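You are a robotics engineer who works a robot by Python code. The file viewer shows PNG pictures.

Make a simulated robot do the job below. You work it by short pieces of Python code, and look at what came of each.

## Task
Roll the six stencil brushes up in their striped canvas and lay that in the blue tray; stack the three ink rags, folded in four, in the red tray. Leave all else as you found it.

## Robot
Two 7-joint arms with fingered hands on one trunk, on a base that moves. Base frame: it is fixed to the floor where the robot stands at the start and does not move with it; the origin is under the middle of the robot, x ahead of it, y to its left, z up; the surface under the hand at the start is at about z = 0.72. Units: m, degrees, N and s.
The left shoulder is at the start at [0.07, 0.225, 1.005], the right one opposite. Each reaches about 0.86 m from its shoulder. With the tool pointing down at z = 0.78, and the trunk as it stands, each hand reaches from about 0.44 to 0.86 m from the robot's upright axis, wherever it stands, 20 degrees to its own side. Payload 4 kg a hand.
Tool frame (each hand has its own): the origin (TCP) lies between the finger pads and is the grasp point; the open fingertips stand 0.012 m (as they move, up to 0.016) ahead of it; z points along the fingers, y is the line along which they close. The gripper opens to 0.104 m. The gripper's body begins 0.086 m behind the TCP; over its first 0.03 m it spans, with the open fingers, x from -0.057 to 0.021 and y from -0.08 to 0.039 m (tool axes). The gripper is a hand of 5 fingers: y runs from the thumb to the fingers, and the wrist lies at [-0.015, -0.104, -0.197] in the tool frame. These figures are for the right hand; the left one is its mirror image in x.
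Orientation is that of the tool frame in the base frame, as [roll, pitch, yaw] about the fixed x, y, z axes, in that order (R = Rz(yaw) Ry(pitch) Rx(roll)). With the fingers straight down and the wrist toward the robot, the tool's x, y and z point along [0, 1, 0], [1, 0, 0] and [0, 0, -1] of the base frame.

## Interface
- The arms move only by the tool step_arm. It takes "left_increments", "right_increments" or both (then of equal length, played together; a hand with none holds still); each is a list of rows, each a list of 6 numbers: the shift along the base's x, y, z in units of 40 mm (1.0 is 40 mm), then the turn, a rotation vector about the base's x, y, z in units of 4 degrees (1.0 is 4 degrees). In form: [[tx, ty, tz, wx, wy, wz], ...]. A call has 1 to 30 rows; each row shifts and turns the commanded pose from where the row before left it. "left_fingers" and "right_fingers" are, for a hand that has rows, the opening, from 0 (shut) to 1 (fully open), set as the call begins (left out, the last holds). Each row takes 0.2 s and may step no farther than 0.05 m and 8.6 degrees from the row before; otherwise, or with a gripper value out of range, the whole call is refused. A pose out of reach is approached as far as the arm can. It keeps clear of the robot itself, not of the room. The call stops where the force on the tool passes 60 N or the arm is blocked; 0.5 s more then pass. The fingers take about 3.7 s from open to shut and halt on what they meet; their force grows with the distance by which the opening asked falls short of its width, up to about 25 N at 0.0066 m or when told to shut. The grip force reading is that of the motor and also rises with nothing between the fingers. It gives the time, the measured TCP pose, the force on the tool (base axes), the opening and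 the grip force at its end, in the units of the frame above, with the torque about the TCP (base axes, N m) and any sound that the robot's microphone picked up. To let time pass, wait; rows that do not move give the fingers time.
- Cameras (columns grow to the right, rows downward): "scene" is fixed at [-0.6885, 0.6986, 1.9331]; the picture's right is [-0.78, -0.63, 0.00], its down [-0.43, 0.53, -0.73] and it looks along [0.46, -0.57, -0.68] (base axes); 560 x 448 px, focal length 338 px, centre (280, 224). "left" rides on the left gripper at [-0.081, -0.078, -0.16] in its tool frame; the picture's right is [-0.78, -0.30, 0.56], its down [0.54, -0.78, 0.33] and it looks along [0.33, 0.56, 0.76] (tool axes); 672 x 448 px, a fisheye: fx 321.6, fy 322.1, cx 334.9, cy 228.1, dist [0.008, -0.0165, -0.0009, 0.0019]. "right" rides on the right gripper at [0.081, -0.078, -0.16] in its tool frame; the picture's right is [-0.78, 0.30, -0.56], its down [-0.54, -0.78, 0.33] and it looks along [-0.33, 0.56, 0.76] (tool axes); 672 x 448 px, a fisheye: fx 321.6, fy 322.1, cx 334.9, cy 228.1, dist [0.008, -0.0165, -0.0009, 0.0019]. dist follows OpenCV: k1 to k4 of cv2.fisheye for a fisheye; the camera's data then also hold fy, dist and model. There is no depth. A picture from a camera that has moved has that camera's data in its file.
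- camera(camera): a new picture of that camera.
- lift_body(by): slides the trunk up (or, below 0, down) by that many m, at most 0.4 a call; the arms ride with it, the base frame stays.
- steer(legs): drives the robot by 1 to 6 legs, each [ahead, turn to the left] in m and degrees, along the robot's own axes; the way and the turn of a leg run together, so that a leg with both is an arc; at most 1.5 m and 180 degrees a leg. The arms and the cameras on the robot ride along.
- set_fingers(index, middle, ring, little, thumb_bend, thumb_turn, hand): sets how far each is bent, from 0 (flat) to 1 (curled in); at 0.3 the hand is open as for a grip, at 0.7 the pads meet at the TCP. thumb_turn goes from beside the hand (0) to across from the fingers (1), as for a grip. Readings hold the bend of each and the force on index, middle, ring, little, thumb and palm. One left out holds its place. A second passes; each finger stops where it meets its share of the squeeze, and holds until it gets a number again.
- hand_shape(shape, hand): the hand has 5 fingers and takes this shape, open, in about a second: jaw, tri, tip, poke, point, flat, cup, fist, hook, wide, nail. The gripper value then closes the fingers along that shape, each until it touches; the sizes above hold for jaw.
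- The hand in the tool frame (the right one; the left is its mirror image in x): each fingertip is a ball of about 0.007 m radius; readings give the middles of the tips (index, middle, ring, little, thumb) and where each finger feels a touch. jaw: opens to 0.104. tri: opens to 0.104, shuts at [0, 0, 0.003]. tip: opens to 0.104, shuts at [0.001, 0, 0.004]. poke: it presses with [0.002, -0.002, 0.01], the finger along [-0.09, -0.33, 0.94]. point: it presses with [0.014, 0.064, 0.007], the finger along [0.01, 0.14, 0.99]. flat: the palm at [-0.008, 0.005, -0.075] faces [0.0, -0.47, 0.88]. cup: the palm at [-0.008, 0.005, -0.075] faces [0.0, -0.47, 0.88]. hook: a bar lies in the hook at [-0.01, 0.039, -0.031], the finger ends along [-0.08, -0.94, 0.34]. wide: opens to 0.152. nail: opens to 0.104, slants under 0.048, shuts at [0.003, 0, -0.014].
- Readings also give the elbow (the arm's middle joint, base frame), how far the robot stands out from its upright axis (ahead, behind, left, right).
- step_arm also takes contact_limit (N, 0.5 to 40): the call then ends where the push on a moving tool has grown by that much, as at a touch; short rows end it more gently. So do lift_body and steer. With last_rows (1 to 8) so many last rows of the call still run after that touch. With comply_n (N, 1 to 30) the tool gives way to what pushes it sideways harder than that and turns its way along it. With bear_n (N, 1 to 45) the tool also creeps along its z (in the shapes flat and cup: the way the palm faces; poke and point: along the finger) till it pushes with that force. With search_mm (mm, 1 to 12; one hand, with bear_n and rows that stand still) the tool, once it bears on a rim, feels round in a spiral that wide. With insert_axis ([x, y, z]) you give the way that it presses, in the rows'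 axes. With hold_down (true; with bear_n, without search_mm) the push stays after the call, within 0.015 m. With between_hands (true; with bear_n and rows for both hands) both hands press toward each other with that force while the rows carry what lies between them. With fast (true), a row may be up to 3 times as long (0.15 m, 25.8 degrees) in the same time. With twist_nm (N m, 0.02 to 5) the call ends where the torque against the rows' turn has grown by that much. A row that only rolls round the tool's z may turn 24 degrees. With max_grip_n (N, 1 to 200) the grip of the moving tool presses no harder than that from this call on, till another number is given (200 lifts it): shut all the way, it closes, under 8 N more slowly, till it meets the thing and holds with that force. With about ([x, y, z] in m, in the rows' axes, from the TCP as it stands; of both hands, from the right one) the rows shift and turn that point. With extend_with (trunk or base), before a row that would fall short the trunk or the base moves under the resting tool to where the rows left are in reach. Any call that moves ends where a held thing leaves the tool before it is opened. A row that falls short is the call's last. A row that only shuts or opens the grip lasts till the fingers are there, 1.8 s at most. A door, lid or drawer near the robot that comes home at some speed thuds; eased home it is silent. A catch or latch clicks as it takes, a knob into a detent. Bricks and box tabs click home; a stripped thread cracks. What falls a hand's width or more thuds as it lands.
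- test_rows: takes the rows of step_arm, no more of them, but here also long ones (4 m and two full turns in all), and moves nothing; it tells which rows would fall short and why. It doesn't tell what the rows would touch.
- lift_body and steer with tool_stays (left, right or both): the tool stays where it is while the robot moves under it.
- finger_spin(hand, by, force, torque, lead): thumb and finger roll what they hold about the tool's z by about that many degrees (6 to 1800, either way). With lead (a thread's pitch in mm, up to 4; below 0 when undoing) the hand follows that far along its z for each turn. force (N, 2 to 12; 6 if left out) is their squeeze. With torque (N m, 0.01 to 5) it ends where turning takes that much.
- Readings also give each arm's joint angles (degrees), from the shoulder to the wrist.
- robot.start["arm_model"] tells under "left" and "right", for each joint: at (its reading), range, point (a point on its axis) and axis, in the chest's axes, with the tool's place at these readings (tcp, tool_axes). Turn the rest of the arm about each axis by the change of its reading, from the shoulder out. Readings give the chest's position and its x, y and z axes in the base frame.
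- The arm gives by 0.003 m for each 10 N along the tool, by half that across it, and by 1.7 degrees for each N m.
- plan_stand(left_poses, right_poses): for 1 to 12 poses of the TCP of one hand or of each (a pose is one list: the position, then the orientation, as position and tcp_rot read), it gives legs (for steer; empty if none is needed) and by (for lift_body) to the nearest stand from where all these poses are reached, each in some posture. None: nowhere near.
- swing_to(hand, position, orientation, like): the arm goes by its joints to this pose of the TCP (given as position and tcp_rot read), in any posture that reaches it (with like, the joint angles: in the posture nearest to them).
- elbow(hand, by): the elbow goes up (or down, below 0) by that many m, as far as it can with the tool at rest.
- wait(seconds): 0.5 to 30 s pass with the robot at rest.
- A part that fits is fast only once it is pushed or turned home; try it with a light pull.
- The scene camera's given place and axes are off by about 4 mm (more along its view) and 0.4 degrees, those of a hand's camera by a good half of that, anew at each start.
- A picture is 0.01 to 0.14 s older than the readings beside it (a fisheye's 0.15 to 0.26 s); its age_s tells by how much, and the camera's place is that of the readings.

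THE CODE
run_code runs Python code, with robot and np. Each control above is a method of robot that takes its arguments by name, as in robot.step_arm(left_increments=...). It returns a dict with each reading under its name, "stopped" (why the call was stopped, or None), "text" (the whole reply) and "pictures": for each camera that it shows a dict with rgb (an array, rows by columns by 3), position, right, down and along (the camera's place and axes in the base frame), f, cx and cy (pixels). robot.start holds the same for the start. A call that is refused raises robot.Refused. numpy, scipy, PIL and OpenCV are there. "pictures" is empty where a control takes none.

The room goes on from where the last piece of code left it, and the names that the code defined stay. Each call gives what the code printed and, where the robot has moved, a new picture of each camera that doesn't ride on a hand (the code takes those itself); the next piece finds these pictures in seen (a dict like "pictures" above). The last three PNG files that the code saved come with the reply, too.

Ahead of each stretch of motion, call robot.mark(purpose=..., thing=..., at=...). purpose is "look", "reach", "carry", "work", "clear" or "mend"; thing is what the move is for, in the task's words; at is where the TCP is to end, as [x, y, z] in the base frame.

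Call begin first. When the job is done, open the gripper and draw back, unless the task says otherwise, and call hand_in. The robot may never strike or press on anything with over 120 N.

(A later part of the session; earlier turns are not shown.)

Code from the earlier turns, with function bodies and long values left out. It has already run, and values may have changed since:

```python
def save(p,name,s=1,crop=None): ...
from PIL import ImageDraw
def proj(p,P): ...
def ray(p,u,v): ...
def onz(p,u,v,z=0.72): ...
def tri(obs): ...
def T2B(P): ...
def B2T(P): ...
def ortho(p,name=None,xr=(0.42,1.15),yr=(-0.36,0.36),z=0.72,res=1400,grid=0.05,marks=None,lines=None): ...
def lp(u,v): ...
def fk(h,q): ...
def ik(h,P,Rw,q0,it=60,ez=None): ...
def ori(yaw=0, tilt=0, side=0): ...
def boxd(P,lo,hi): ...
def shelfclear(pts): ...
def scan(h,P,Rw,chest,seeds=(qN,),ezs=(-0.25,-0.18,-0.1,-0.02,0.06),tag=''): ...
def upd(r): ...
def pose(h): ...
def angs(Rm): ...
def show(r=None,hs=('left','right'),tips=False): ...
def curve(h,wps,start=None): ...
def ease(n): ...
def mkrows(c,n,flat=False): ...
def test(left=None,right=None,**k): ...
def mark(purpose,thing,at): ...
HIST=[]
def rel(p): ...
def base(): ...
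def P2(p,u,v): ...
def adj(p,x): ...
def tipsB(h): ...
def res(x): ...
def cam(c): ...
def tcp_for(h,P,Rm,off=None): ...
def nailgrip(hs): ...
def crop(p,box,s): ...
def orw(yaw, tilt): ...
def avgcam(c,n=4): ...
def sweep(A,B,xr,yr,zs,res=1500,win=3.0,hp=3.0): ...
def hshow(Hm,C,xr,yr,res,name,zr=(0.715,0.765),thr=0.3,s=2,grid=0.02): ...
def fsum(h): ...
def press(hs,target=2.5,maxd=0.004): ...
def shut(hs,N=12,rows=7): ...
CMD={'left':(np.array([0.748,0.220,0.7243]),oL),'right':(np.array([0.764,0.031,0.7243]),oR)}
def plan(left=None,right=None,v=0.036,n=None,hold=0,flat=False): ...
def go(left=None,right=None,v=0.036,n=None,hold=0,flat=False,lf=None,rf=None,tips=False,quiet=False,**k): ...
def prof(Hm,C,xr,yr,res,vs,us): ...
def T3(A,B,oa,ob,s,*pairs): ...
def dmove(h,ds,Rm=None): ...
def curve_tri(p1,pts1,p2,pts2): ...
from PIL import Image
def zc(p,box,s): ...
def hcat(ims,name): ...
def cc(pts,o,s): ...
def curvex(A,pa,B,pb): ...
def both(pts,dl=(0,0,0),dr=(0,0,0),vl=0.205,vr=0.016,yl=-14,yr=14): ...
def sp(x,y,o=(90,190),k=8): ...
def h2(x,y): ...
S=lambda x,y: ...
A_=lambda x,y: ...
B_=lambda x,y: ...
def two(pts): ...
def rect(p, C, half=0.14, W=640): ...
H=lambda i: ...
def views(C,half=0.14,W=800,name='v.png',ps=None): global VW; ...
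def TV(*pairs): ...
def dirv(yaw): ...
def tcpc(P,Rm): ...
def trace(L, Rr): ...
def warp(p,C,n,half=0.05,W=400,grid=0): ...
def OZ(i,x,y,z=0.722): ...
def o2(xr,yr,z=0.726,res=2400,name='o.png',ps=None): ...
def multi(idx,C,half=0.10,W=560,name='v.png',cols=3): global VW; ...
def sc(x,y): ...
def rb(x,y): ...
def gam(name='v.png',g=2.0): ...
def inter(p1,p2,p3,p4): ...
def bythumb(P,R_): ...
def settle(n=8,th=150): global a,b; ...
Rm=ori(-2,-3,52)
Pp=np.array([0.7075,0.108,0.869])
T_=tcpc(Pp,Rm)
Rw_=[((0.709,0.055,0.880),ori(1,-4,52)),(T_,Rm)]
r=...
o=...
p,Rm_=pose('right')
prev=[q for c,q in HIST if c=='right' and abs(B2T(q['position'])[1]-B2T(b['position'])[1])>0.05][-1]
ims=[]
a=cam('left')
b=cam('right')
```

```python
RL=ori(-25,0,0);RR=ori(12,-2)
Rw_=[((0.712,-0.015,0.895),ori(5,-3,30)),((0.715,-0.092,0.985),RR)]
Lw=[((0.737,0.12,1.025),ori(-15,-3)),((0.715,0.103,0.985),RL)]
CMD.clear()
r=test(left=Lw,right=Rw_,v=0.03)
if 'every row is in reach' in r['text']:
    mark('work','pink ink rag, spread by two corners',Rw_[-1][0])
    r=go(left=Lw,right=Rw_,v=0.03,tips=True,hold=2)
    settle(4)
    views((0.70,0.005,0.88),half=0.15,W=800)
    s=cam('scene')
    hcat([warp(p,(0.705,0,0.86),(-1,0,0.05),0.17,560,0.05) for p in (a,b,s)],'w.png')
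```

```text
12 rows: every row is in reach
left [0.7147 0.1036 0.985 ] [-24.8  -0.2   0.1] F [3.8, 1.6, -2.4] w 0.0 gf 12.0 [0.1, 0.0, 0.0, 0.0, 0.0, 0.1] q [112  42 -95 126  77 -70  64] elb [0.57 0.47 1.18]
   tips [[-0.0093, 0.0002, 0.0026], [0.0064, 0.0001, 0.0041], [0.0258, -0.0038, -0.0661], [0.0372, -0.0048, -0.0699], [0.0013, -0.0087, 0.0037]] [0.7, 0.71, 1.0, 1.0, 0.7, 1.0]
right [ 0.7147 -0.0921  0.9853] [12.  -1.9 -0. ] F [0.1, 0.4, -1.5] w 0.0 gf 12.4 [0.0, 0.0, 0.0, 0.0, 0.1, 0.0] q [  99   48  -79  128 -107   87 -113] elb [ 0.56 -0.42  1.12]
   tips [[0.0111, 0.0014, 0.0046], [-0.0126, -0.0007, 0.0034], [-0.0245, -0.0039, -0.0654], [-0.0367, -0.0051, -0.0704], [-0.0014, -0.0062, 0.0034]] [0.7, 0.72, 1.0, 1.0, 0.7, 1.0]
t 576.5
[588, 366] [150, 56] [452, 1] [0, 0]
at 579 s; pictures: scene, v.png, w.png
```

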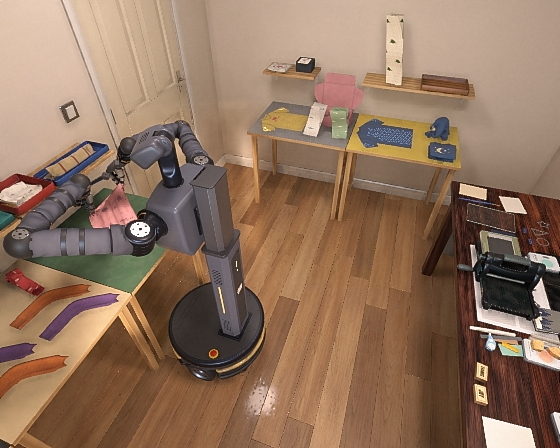

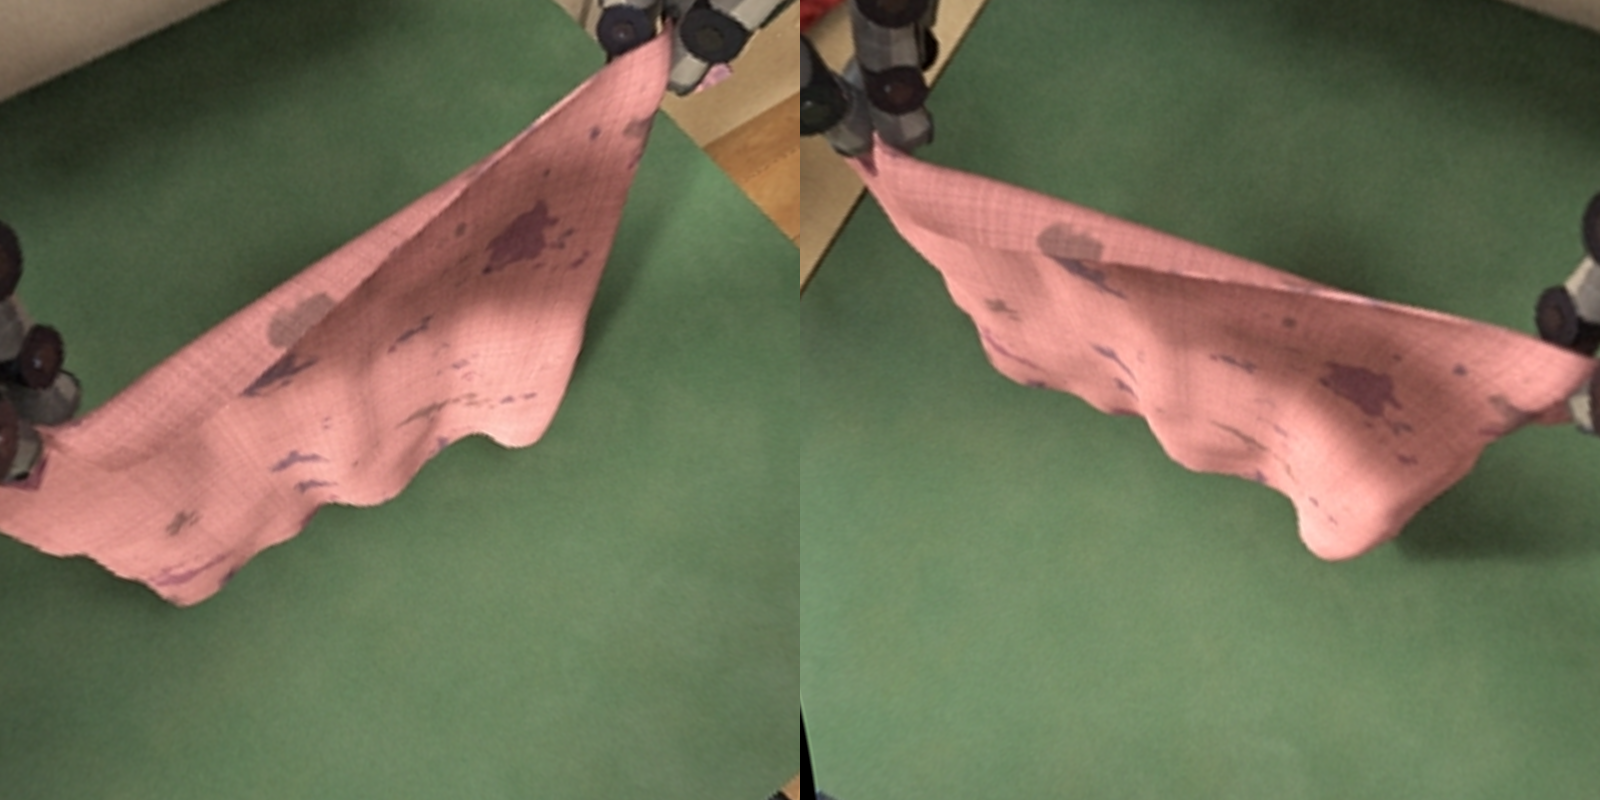

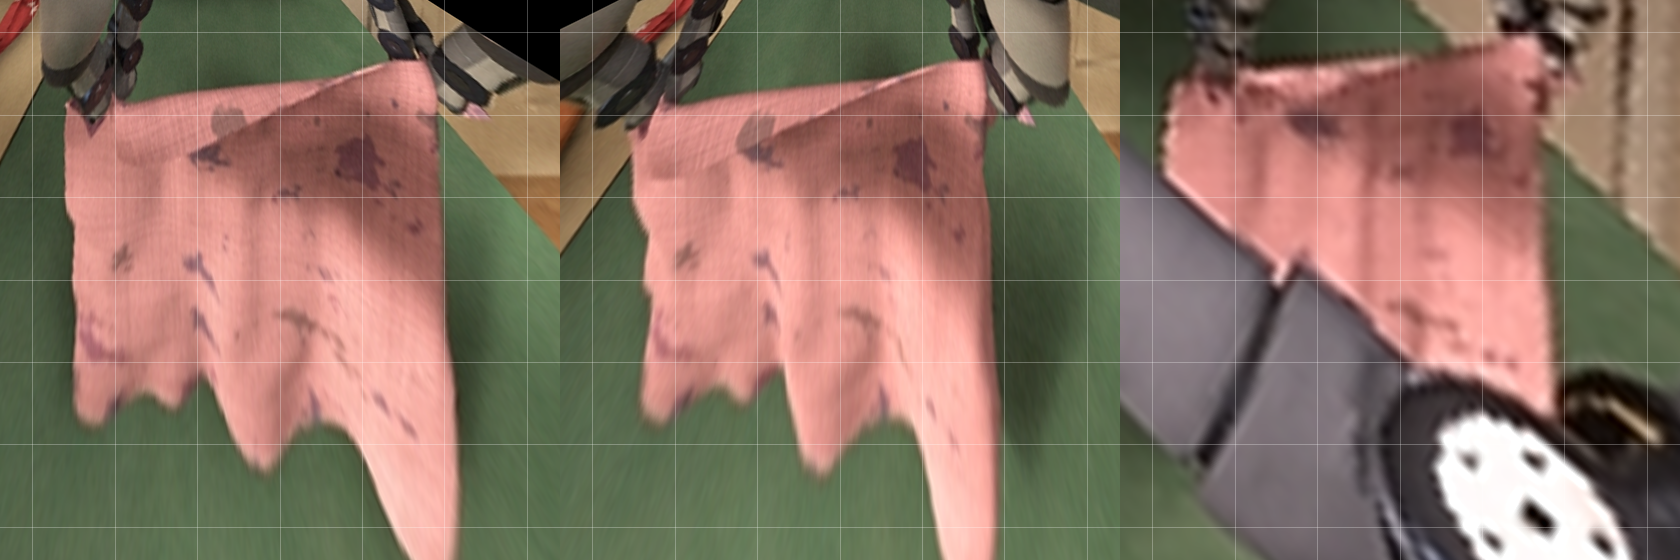

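```python
path=[(0.742,0.952),(0.788,0.920),(0.83,0.878),(0.853,0.845)]
Lw=[((u,0.107,z-0.016),RL) for u,z in path]
Rw_=[((u,-0.098,z),RR) for u,z in path]
r=test(left=Lw,right=Rw_,v=0.022)
if 'every row is in reach' in r['text']:
    mark('work','pink ink rag, lay the lower half',Lw[-1][0])
    r=go(left=Lw,right=Rw_,v=0.022)
    a=cam('left'); b=cam('right')
    views((0.78,0.0,0.74),half=0.16,W=800)
```

```text
12 rows: every row is in reach
left [0.8528 0.1062 0.8291] [-25.2   0.3  -0.2] F [3.3, -1.6, -2.3] w 0.0 gf 12.2 [0.1, 0.0, 0.1, 0.1, 0.0, 0.0] q [  93   34 -105   98   61  -50   52] elb [0.61 0.43 1.1 ]
right [ 0.8528 -0.0964  0.8437] [12.  -1.9 -0. ] F [0.0, 2.8, -0.1] w 0.0 gf 11.8 [0.0, 0.1, 0.0, 0.0, 0.1, 0.1] q [  83   40  -88  100 -124   66 -126] elb [ 0.59 -0.39  1.05]
t 581.6
at 583 s; pictures: scene, v.png
```

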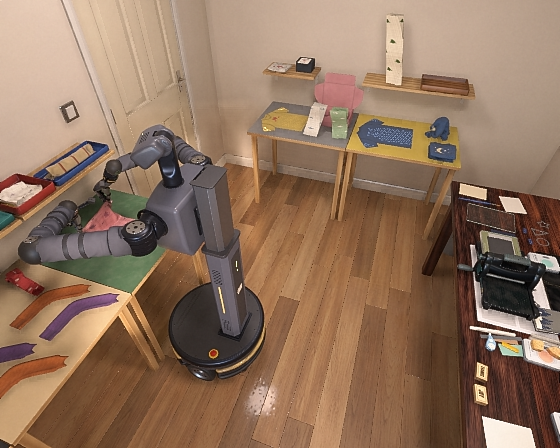

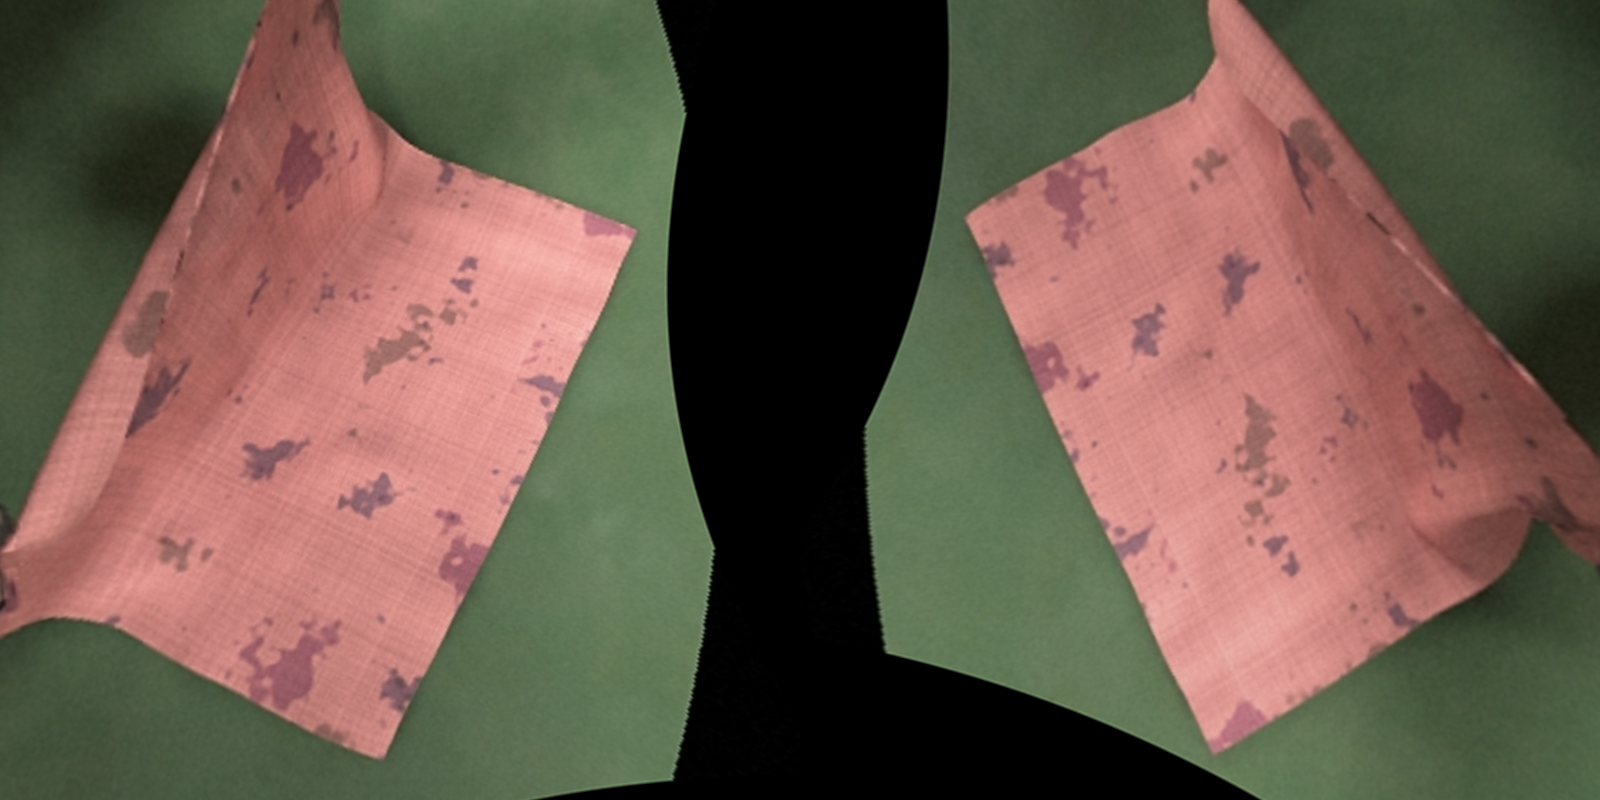

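```python
a=cam('left'); b=cam('right')
views((0.78,0.0,0.74),half=0.16,W=800,name='/tmp/x.png')
o=TV(('NL',383,760,965,217),('NR',638,231,1214,754),('eL',113,622,1194,96),('eR',446,175,1399,610),('gsL',183,553,1209,165),('big',302,165,1437,405),('blue',272,459,1238,280),('hemst',147,322,1312,145),('dot',237,185,1418,310),('dot3',295,38,1531,442),('grayR',326,12,1550,497)))
print(np.linalg.norm(o['NL']-o['NR']))
views((0.845,0.09,0.81),half=0.07,W=800,name='v1.png');VW1=VW
views((0.845,-0.09,0.81),half=0.07,W=800,name='v2.png');VW2=VW
```

```text
Traceback (most recent call last):
  File "code243", line 3
    o=TV(('NL',383,760,965,217),('NR',638,231,1214,754),('eL',113,622,1194,96),('eR',446,175,1399,610),('gsL',183,553,1209,165),('big',302,165,1437,405),('blue',272,459,1238,280),('hemst',147,322,1312,145),('dot',237,185,1418,310),('dot3',295,38,1531,442),('grayR',326,12,1550,497)))
                                                                                                                                                                                                                                                                                          ^
SyntaxError: unmatched ')'
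at 583 s; pictures: none, as the robot has not moved
```

```python
a=cam('left'); b=cam('right')
views((0.78,0.0,0.74),half=0.16,W=800)
o=TV(('NL',383,760,965,217),('NR',638,231,1214,754),('eL',113,622,1194,96),('eR',446,175,1399,610),('gsL',183,553,1209,165),('big',302,165,1437,405),('blue',272,459,1238,280),('hemst',147,322,1312,145),('dot',237,185,1418,310),('dot3',295,38,1531,442),('grayR',326,12,1550,497))
print(np.linalg.norm(o['NL']-o['NR']))
views((0.845,0.09,0.81),half=0.07,W=800,name='v1.png');VW1=VW
views((0.845,-0.09,0.81),half=0.07,W=800,name='v2.png');VW2=VW
```

```text
NL [0.7303 0.1234 0.7228] [-0.2 -0.1]
NR [ 0.716  -0.1254  0.7219] [-0.6 -0.2]
eL [0.846  0.1237 0.7232] [-0.5 -0.2]
eR [ 0.8084 -0.1124  0.7271] [-0.8 -0.3]
gsL [0.8337 0.0894 0.7279] [-1.3 -0.6]
big [ 0.838  -0.0447  0.8013] [-1.7 -0.6]
blue [0.8216 0.0407 0.718 ] [-0.8 -0.4]
hemst [0.8339 0.0342 0.8376] [0. 0.]
dot [ 0.8408 -0.0176  0.823 ] [-0.2 -0. ]
dot3 [ 0.8427 -0.0625  0.8352] [-0.3 -0.1]
grayR [ 0.8403 -0.0773  0.8328] [-0.4 -0.1]
0.24911831908457002
at 584 s; pictures: v.png, v1.png, v2.png
```

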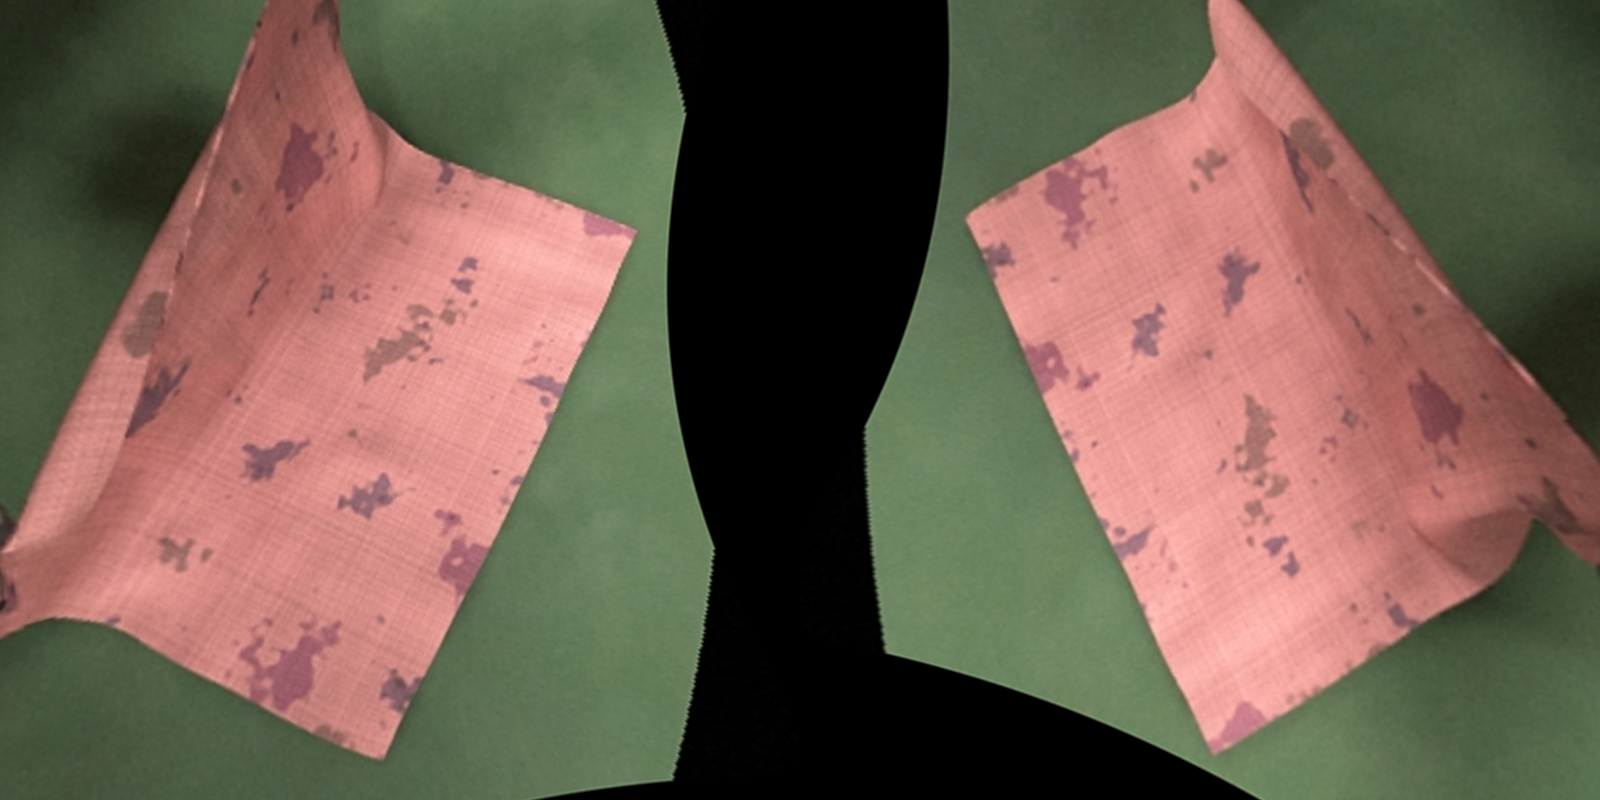

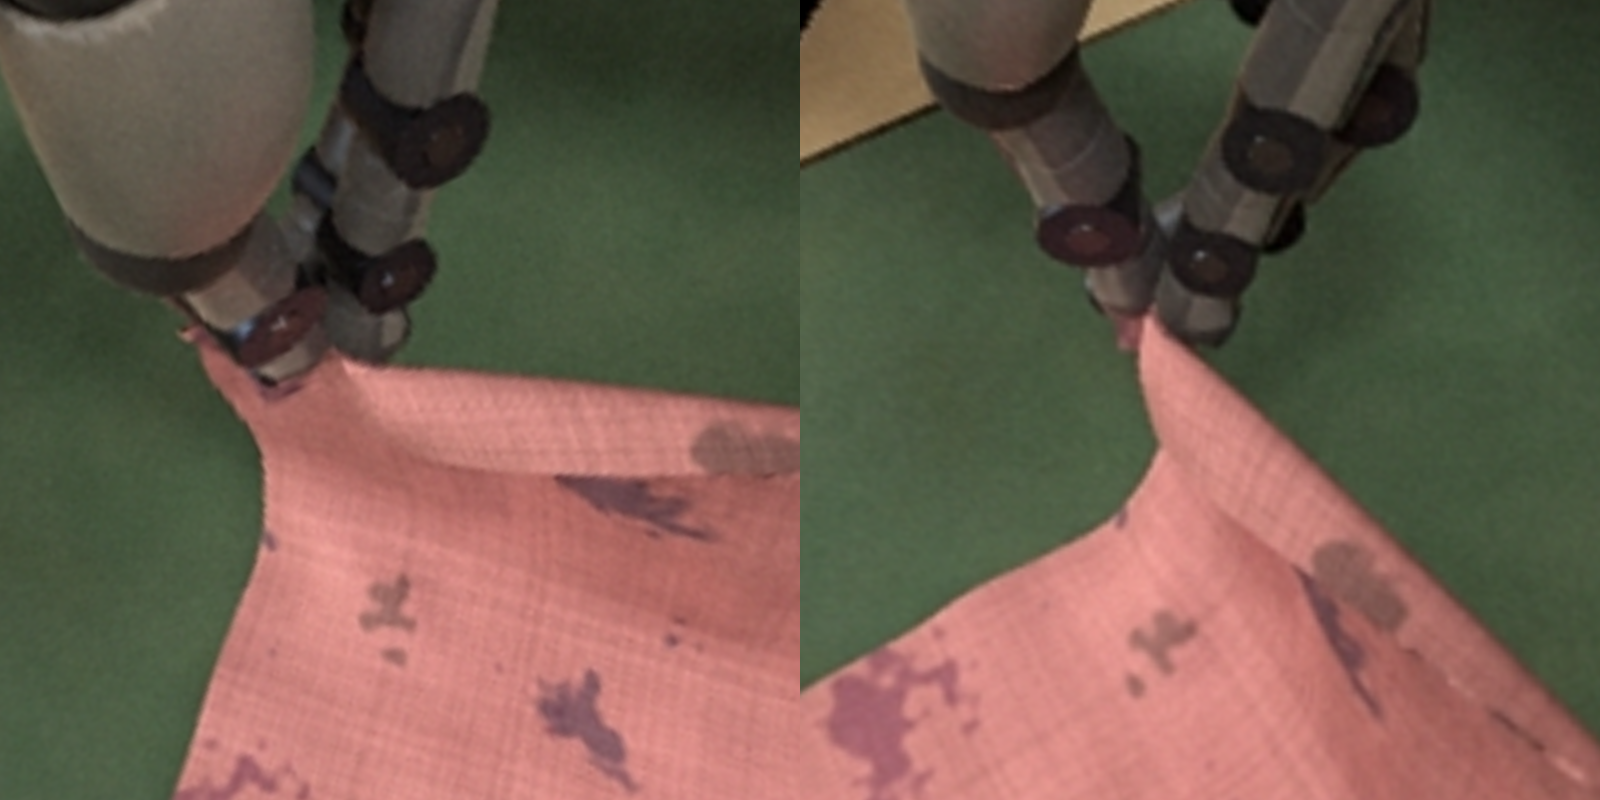

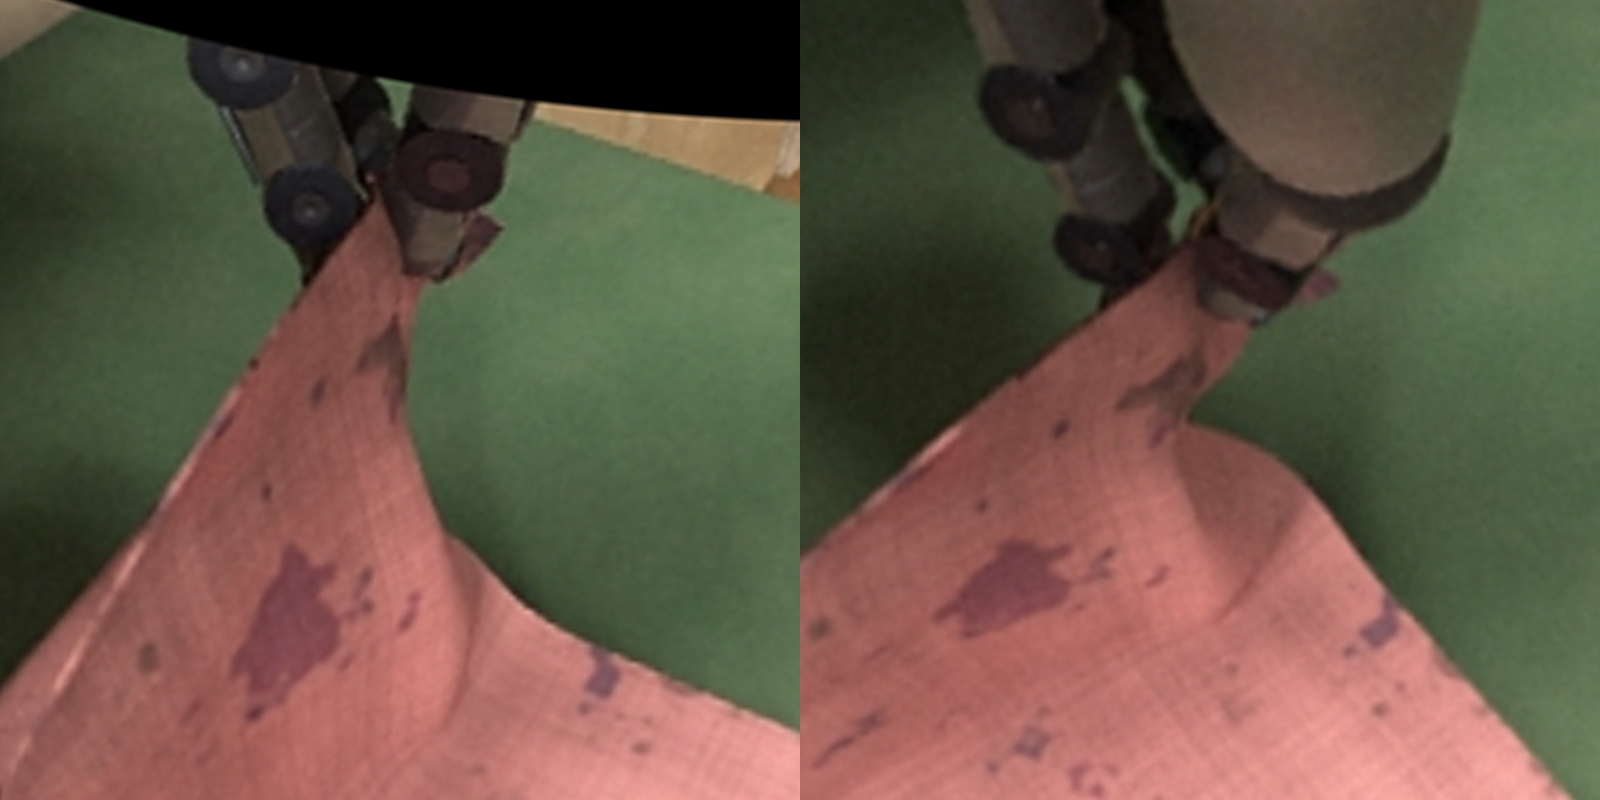

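```python
Lw=[((0.828,0.104,0.812),orw(-22,-7)),((0.792,0.102,0.783),orw(-20,-14)),((0.768,0.101,0.758),orw(-18,-19)),((0.771,0.101,0.748),orw(-18,-20))]
Rw_=[((0.818,-0.098,0.820),RR),((0.775,-0.100,0.784),ori(12,-1)),((0.750,-0.101,0.755),ori(12,0)),((0.744,-0.101,0.743),ori(12,0))]
r=test(left=Lw,right=Rw_,v=0.018)
if 'every row is in reach' in r['text']:
    mark('work','pink ink rag, first fold',Lw[-1][0])
    r=go(left=Lw,right=Rw_,v=0.018)
    a=cam('left'); b=cam('right')
    o2((0.66,0.90),(-0.17,0.17))
    views((0.77,0.0,0.73),half=0.15,W=800)
```

```text
11 rows: every row is in reach
left [0.771  0.1013 0.7479] [-19.  -18.8  -6.2] F [2.6, -0.3, -2.8] w 0.0 gf 11.8 [0.0, 0.1, 0.1, 0.0, 0.1, 0.0] q [  87   31 -107   98   72  -56   58] elb [0.62 0.41 1.06]
right [ 0.7438 -0.1004  0.7423] [12.2 -0.2  0.1] F [0.2, 1.6, 0.1] w 0.0 gf 11.4 [0.0, 0.1, 0.0, 0.0, 0.0, 0.0] q [  69   48  -94  120 -148   65 -108] elb [ 0.54 -0.42  1.  ]
t 586.3
at 586 s; pictures: scene, o.png, v.png
```

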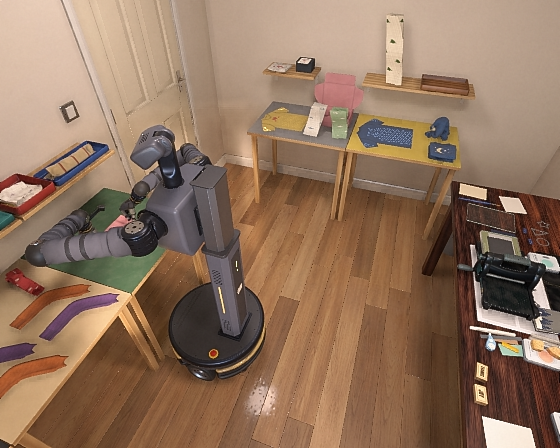

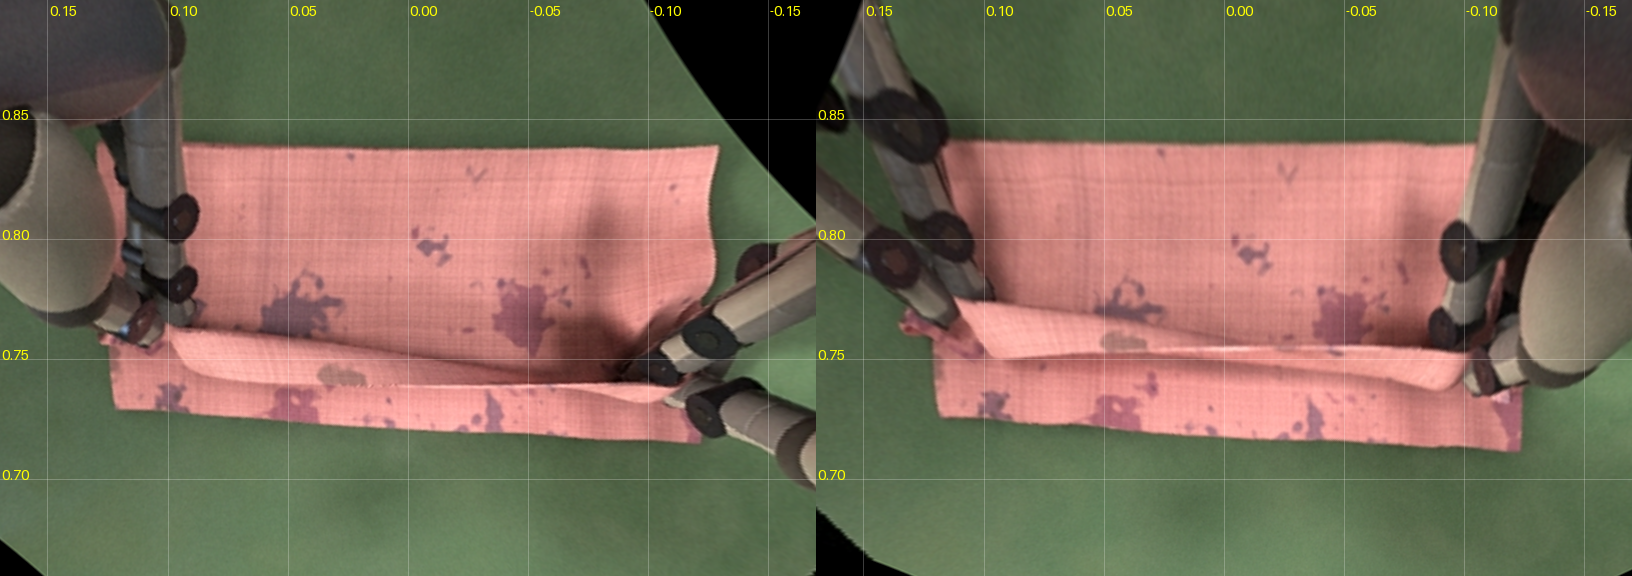

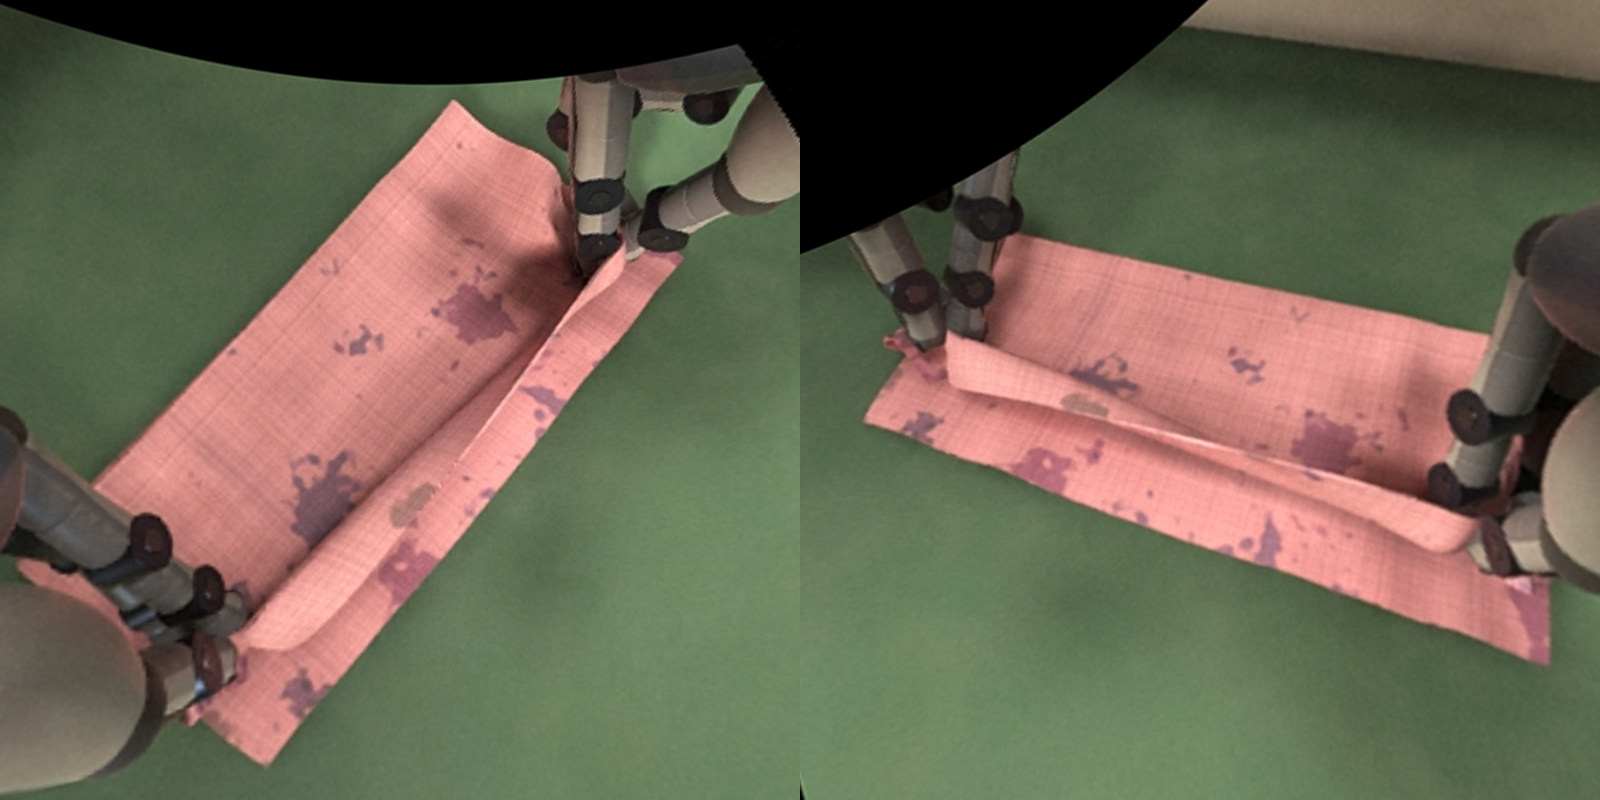

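```python
o=TV(('NL',267,768,865,422),('NR',685,259,1551,667),('sm',231,352,1188,275),('blue',325,472,1112,362),('hemst',413,505,1087,405),('hemedge',420,518,1087,415),('b2',362,343,1246,365),('V',332,268,1299,314),('big',477,312,1328,440),('hemL',300,645,960,390),('edgeR',560,325,1370,490))
```

```text
NL [0.7294 0.1245 0.718 ] [-0.  -0.8]
NR [ 0.7139 -0.127   0.7195] [-0.  -0.3]
sm [0.8328 0.0246 0.7305] [-0. -0.]
blue [0.7746 0.0376 0.7328] [-0.1 -1.4]
hemst [0.7416 0.0299 0.7524] [-0.  -0.7]
hemedge [0.7384 0.0305 0.7498] [-0.1 -3.3]
b2 [ 0.798  -0.0114  0.7218] [-0.   0.1]
V [ 0.8255 -0.0271  0.7293] [0.  0.6]
big [ 0.7687 -0.0492  0.7263] [-0.  -0.4]
hemL [0.7445 0.0857 0.7344] [-0.  -1.4]
edgeR [ 0.7411 -0.0606  0.7412] [ 0.3 -7.2]
at 586 s; pictures: none, as the robot has not moved
```

```python
Lw=[((0.80,0.102,0.785),orw(-20,-14)),((0.845,0.104,0.812),orw(-22,-6)),((0.868,0.105,0.815),orw(-24,0))]
Rw_=[((0.780,-0.099,0.792),RR),((0.828,-0.098,0.832),RR),((0.853,-0.097,0.842),RR)]
mark('mend','pink ink rag, square the first fold',Lw[-1][0])
r=test(left=Lw,right=Rw_,v=0.022)
r=go(left=Lw,right=Rw_,v=0.022)
a=cam('left'); b=cam('right')
views((0.78,0.0,0.74),half=0.16,W=800)
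```

```text
9 rows: every row is in reach
left [0.8692 0.1047 0.8155] [-24.3   0.1   0. ] F [3.4, -1.2, -2.7] w 0.0 gf 11.9 [0.1, 0.0, 0.1, 0.1, 0.0, 0.1] q [  92   32 -106   94   62  -48   52] elb [0.62 0.42 1.09]
right [ 0.8537 -0.096   0.8426] [11.7 -1.8  0.1] F [-0.8, 2.6, -1.1] w 0.0 gf 11.7 [0.0, 0.0, 0.0, 0.0, 0.0, 0.1] q [  83   40  -89  100 -124   66 -125] elb [ 0.59 -0.39  1.06]
t 588.6
at 589 s; pictures: scene, v.png
```

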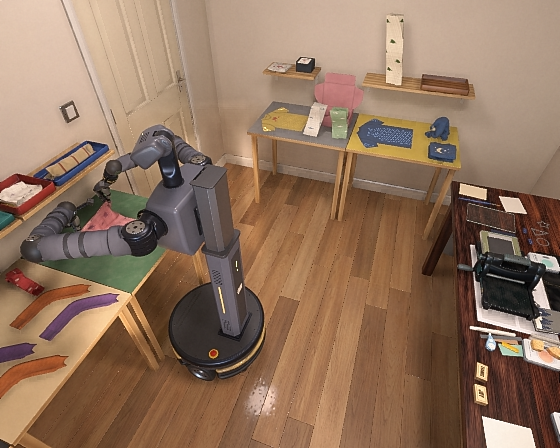

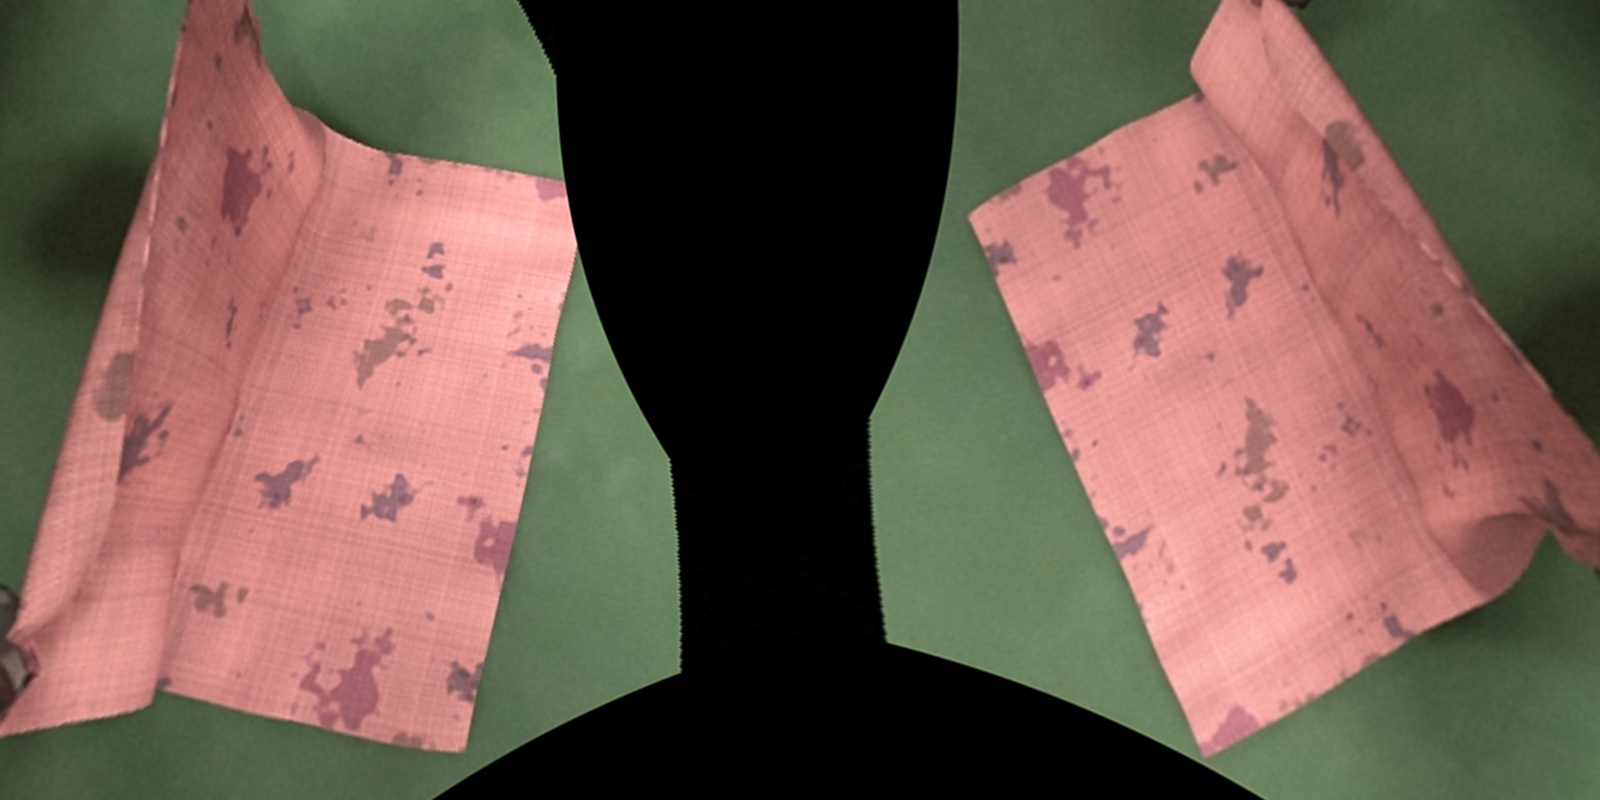

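```python
print(CMD)
print(pose('left'),pose('right'))
```

```text
{}
(array([0.86922656, 0.10473982, 0.8155    ]), array([[ 4.11514359e-01,  9.11401888e-01,  1.59069799e-03],
       [ 9.11403277e-01, -4.11513732e-01, -7.18227683e-04],
       [ 1.08420217e-19,  1.74532837e-03, -9.99998477e-01]])) (array([ 0.8537375 , -0.09595164,  0.8426    ]), array([[-0.20278699,  0.97872851, -0.03111189],
       [ 0.97922132,  0.20274092, -0.00466148],
       [ 0.00174533, -0.03141071, -0.99950504]]))
at 589 s; pictures: none, as the robot has not moved
```

```python
settle()
hcat([Image.fromarray(a['rgb']),Image.fromarray(b['rgb'])],'raw.png')
o2((0.66,0.92),(-0.17,0.17))
```

```text
[0, 0]
at 589 s; pictures: raw.png, o.png
```

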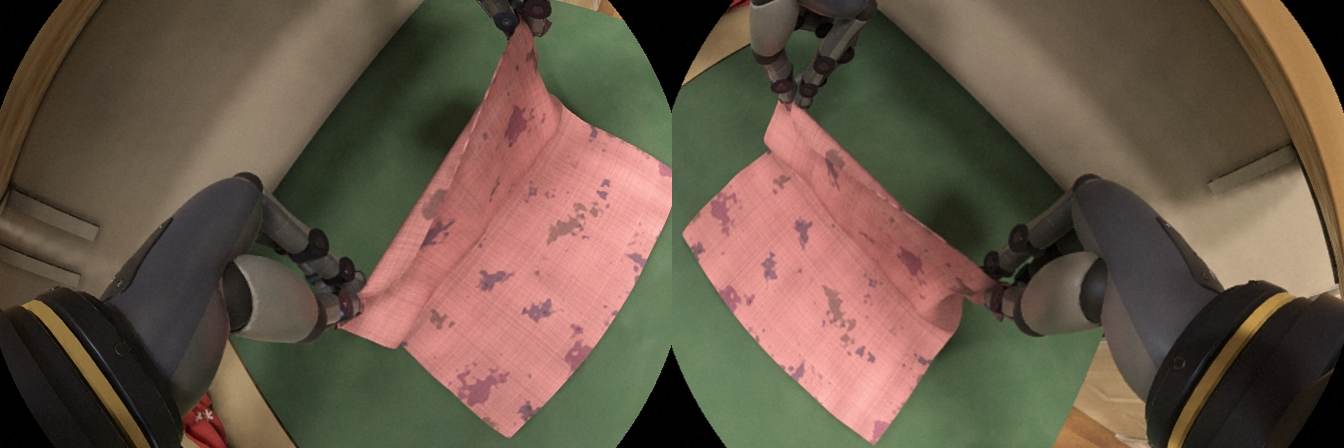

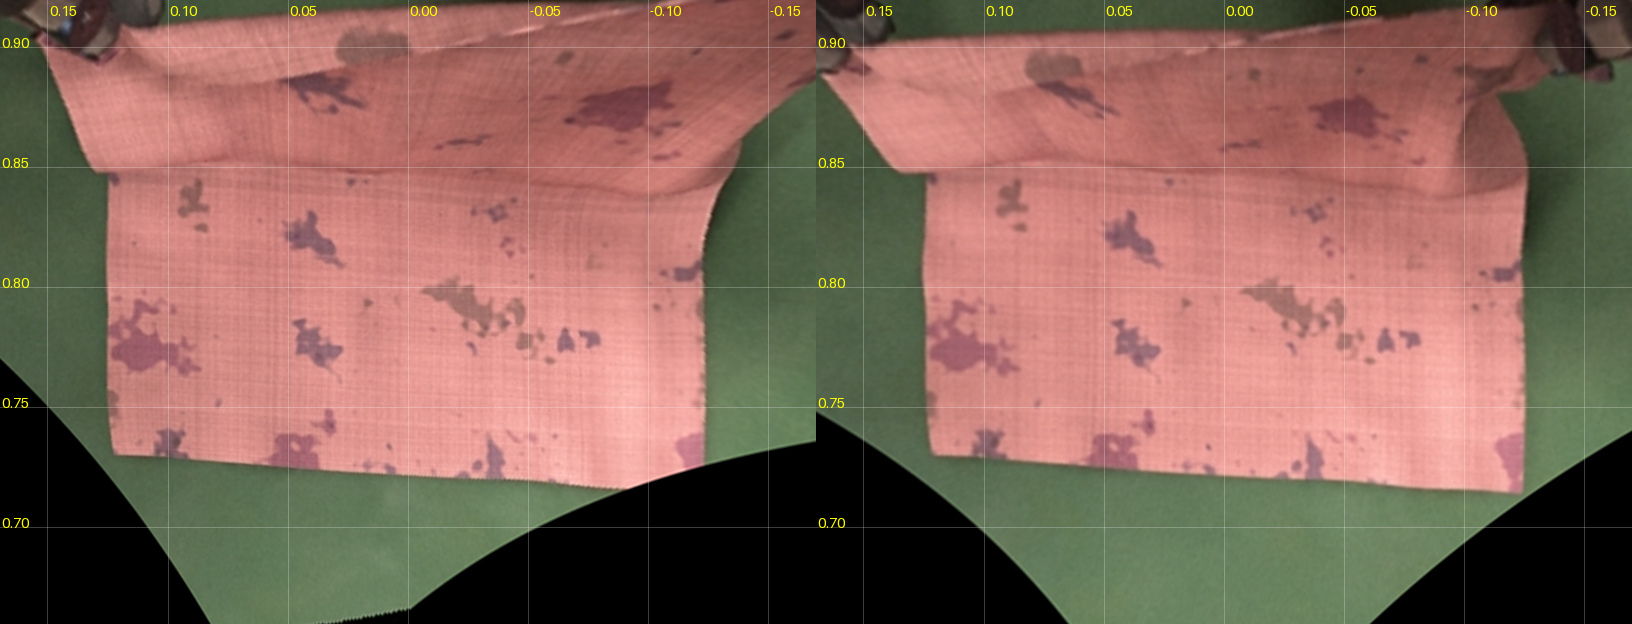

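```python
views(np.array([0.855,0.11,0.765]),half=0.09,W=800,name='v.png')
```

```text
at 589 s; pictures: v.png
```

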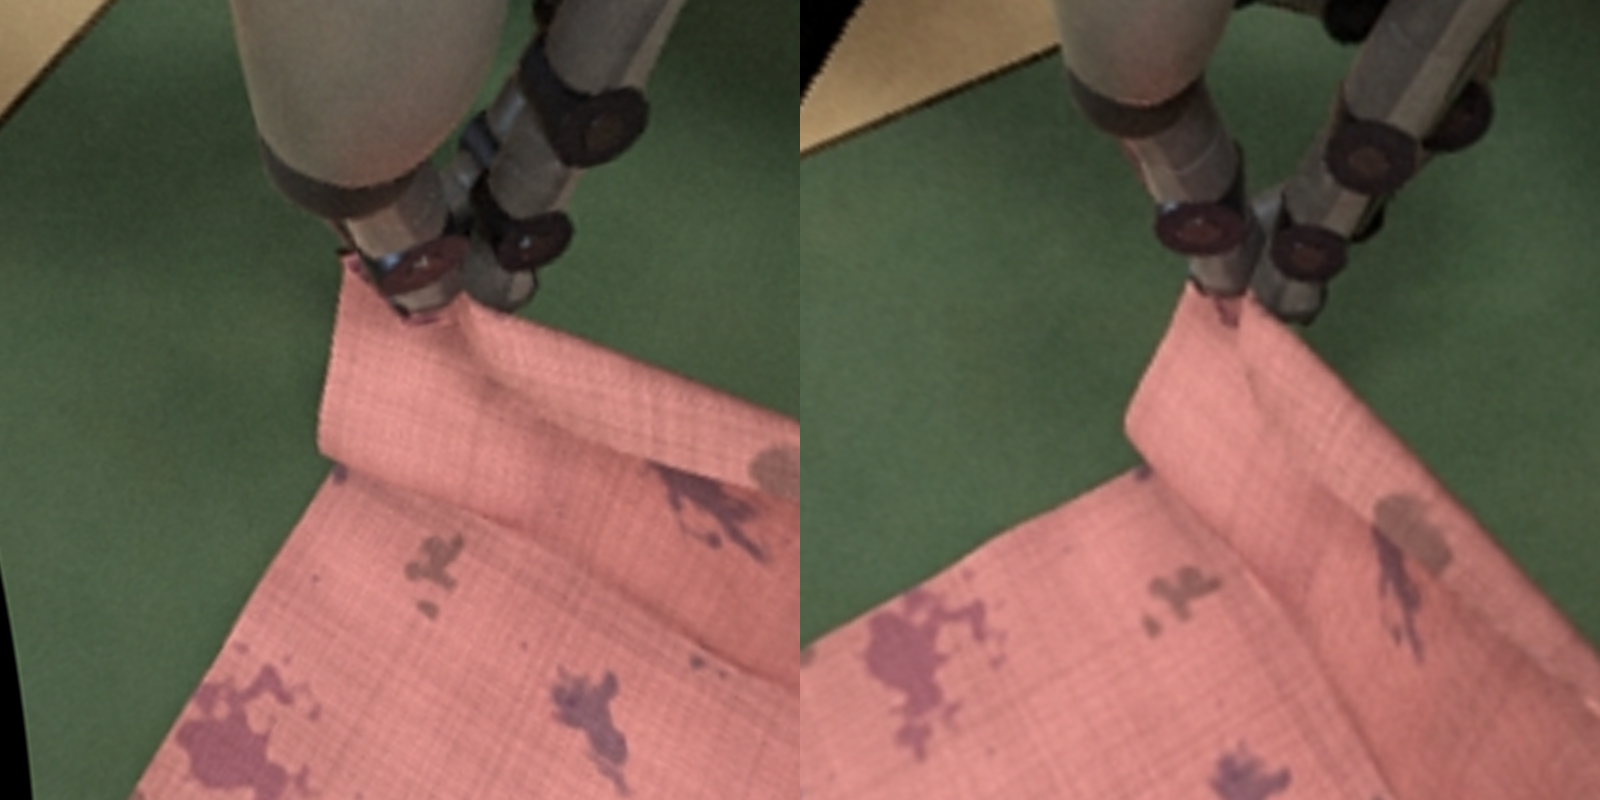

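```python
TV(('bend',319,446,1126,420),('corner',345,255,1190,285),('spot',340,472,1143,472),('hem',455,305,1245,295))
OZ(0,337,460);OZ(1,1150,462)
```

```text
bend [0.8437 0.1257 0.7455] [-0.6 -0.4]
corner [0.8699 0.1325 0.779 ] [6.2 2.3]
spot [0.8466 0.1232 0.7232] [0.1 0.1]
hem [0.8589 0.1002 0.8092] [-0.7 -0.4]
[0.8497 0.1259 0.722 ]
[0.8499 0.1254 0.722 ]
at 589 s; pictures: none, as the robot has not moved
```

```python
Lw=[((0.843,0.104,0.797),orw(-22,-7)),((0.808,0.102,0.772),orw(-20,-14)),((0.780,0.101,0.754),orw(-18,-19)),((0.776,0.101,0.748),orw(-18,-20))]
Rw=[((0.818,-0.098,0.820),RR),((0.775,-0.100,0.784),ori(12,-1)),((0.750,-0.101,0.755),ori(12,0)),((0.744,-0.101,0.743),ori(12,0))]
r=test(left=Lw,right=Rw,v=0.018)
if 'every row is in reach' in r['text']:
    mark('work','pink ink rag',(0.776,0.101,0.748))
    go(left=Lw,right=Rw,v=0.018)
    settle()
    hcat([Image.fromarray(a['rgb']),Image.fromarray(b['rgb'])],'raw.png')
    o2((0.66,0.90),(-0.17,0.17))
```

```text
11 rows: every row is in reach
left [0.7753 0.1013 0.7479] [-18.9 -19.2  -6.2] F [5.5, -1.8, -2.7] w 0.0 gf 12.2 [0.0, 0.0, 0.0, 0.1, 0.0, 0.1] q [  87   31 -107   96   73  -56   57] elb [0.62 0.41 1.06]
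right [ 0.7441 -0.1019  0.7427] [12.2 -0.  -0.1] F [1.6, 2.8, 0.7] w 0.0 gf 13.1 [0.1, 0.1, 0.0, 0.1, 0.1, 0.0] q [  70   48  -95  120 -148   65 -107] elb [ 0.54 -0.42  1.  ]
t 591.6
[0, 0]
at 592 s; pictures: scene, raw.png, o.png
```

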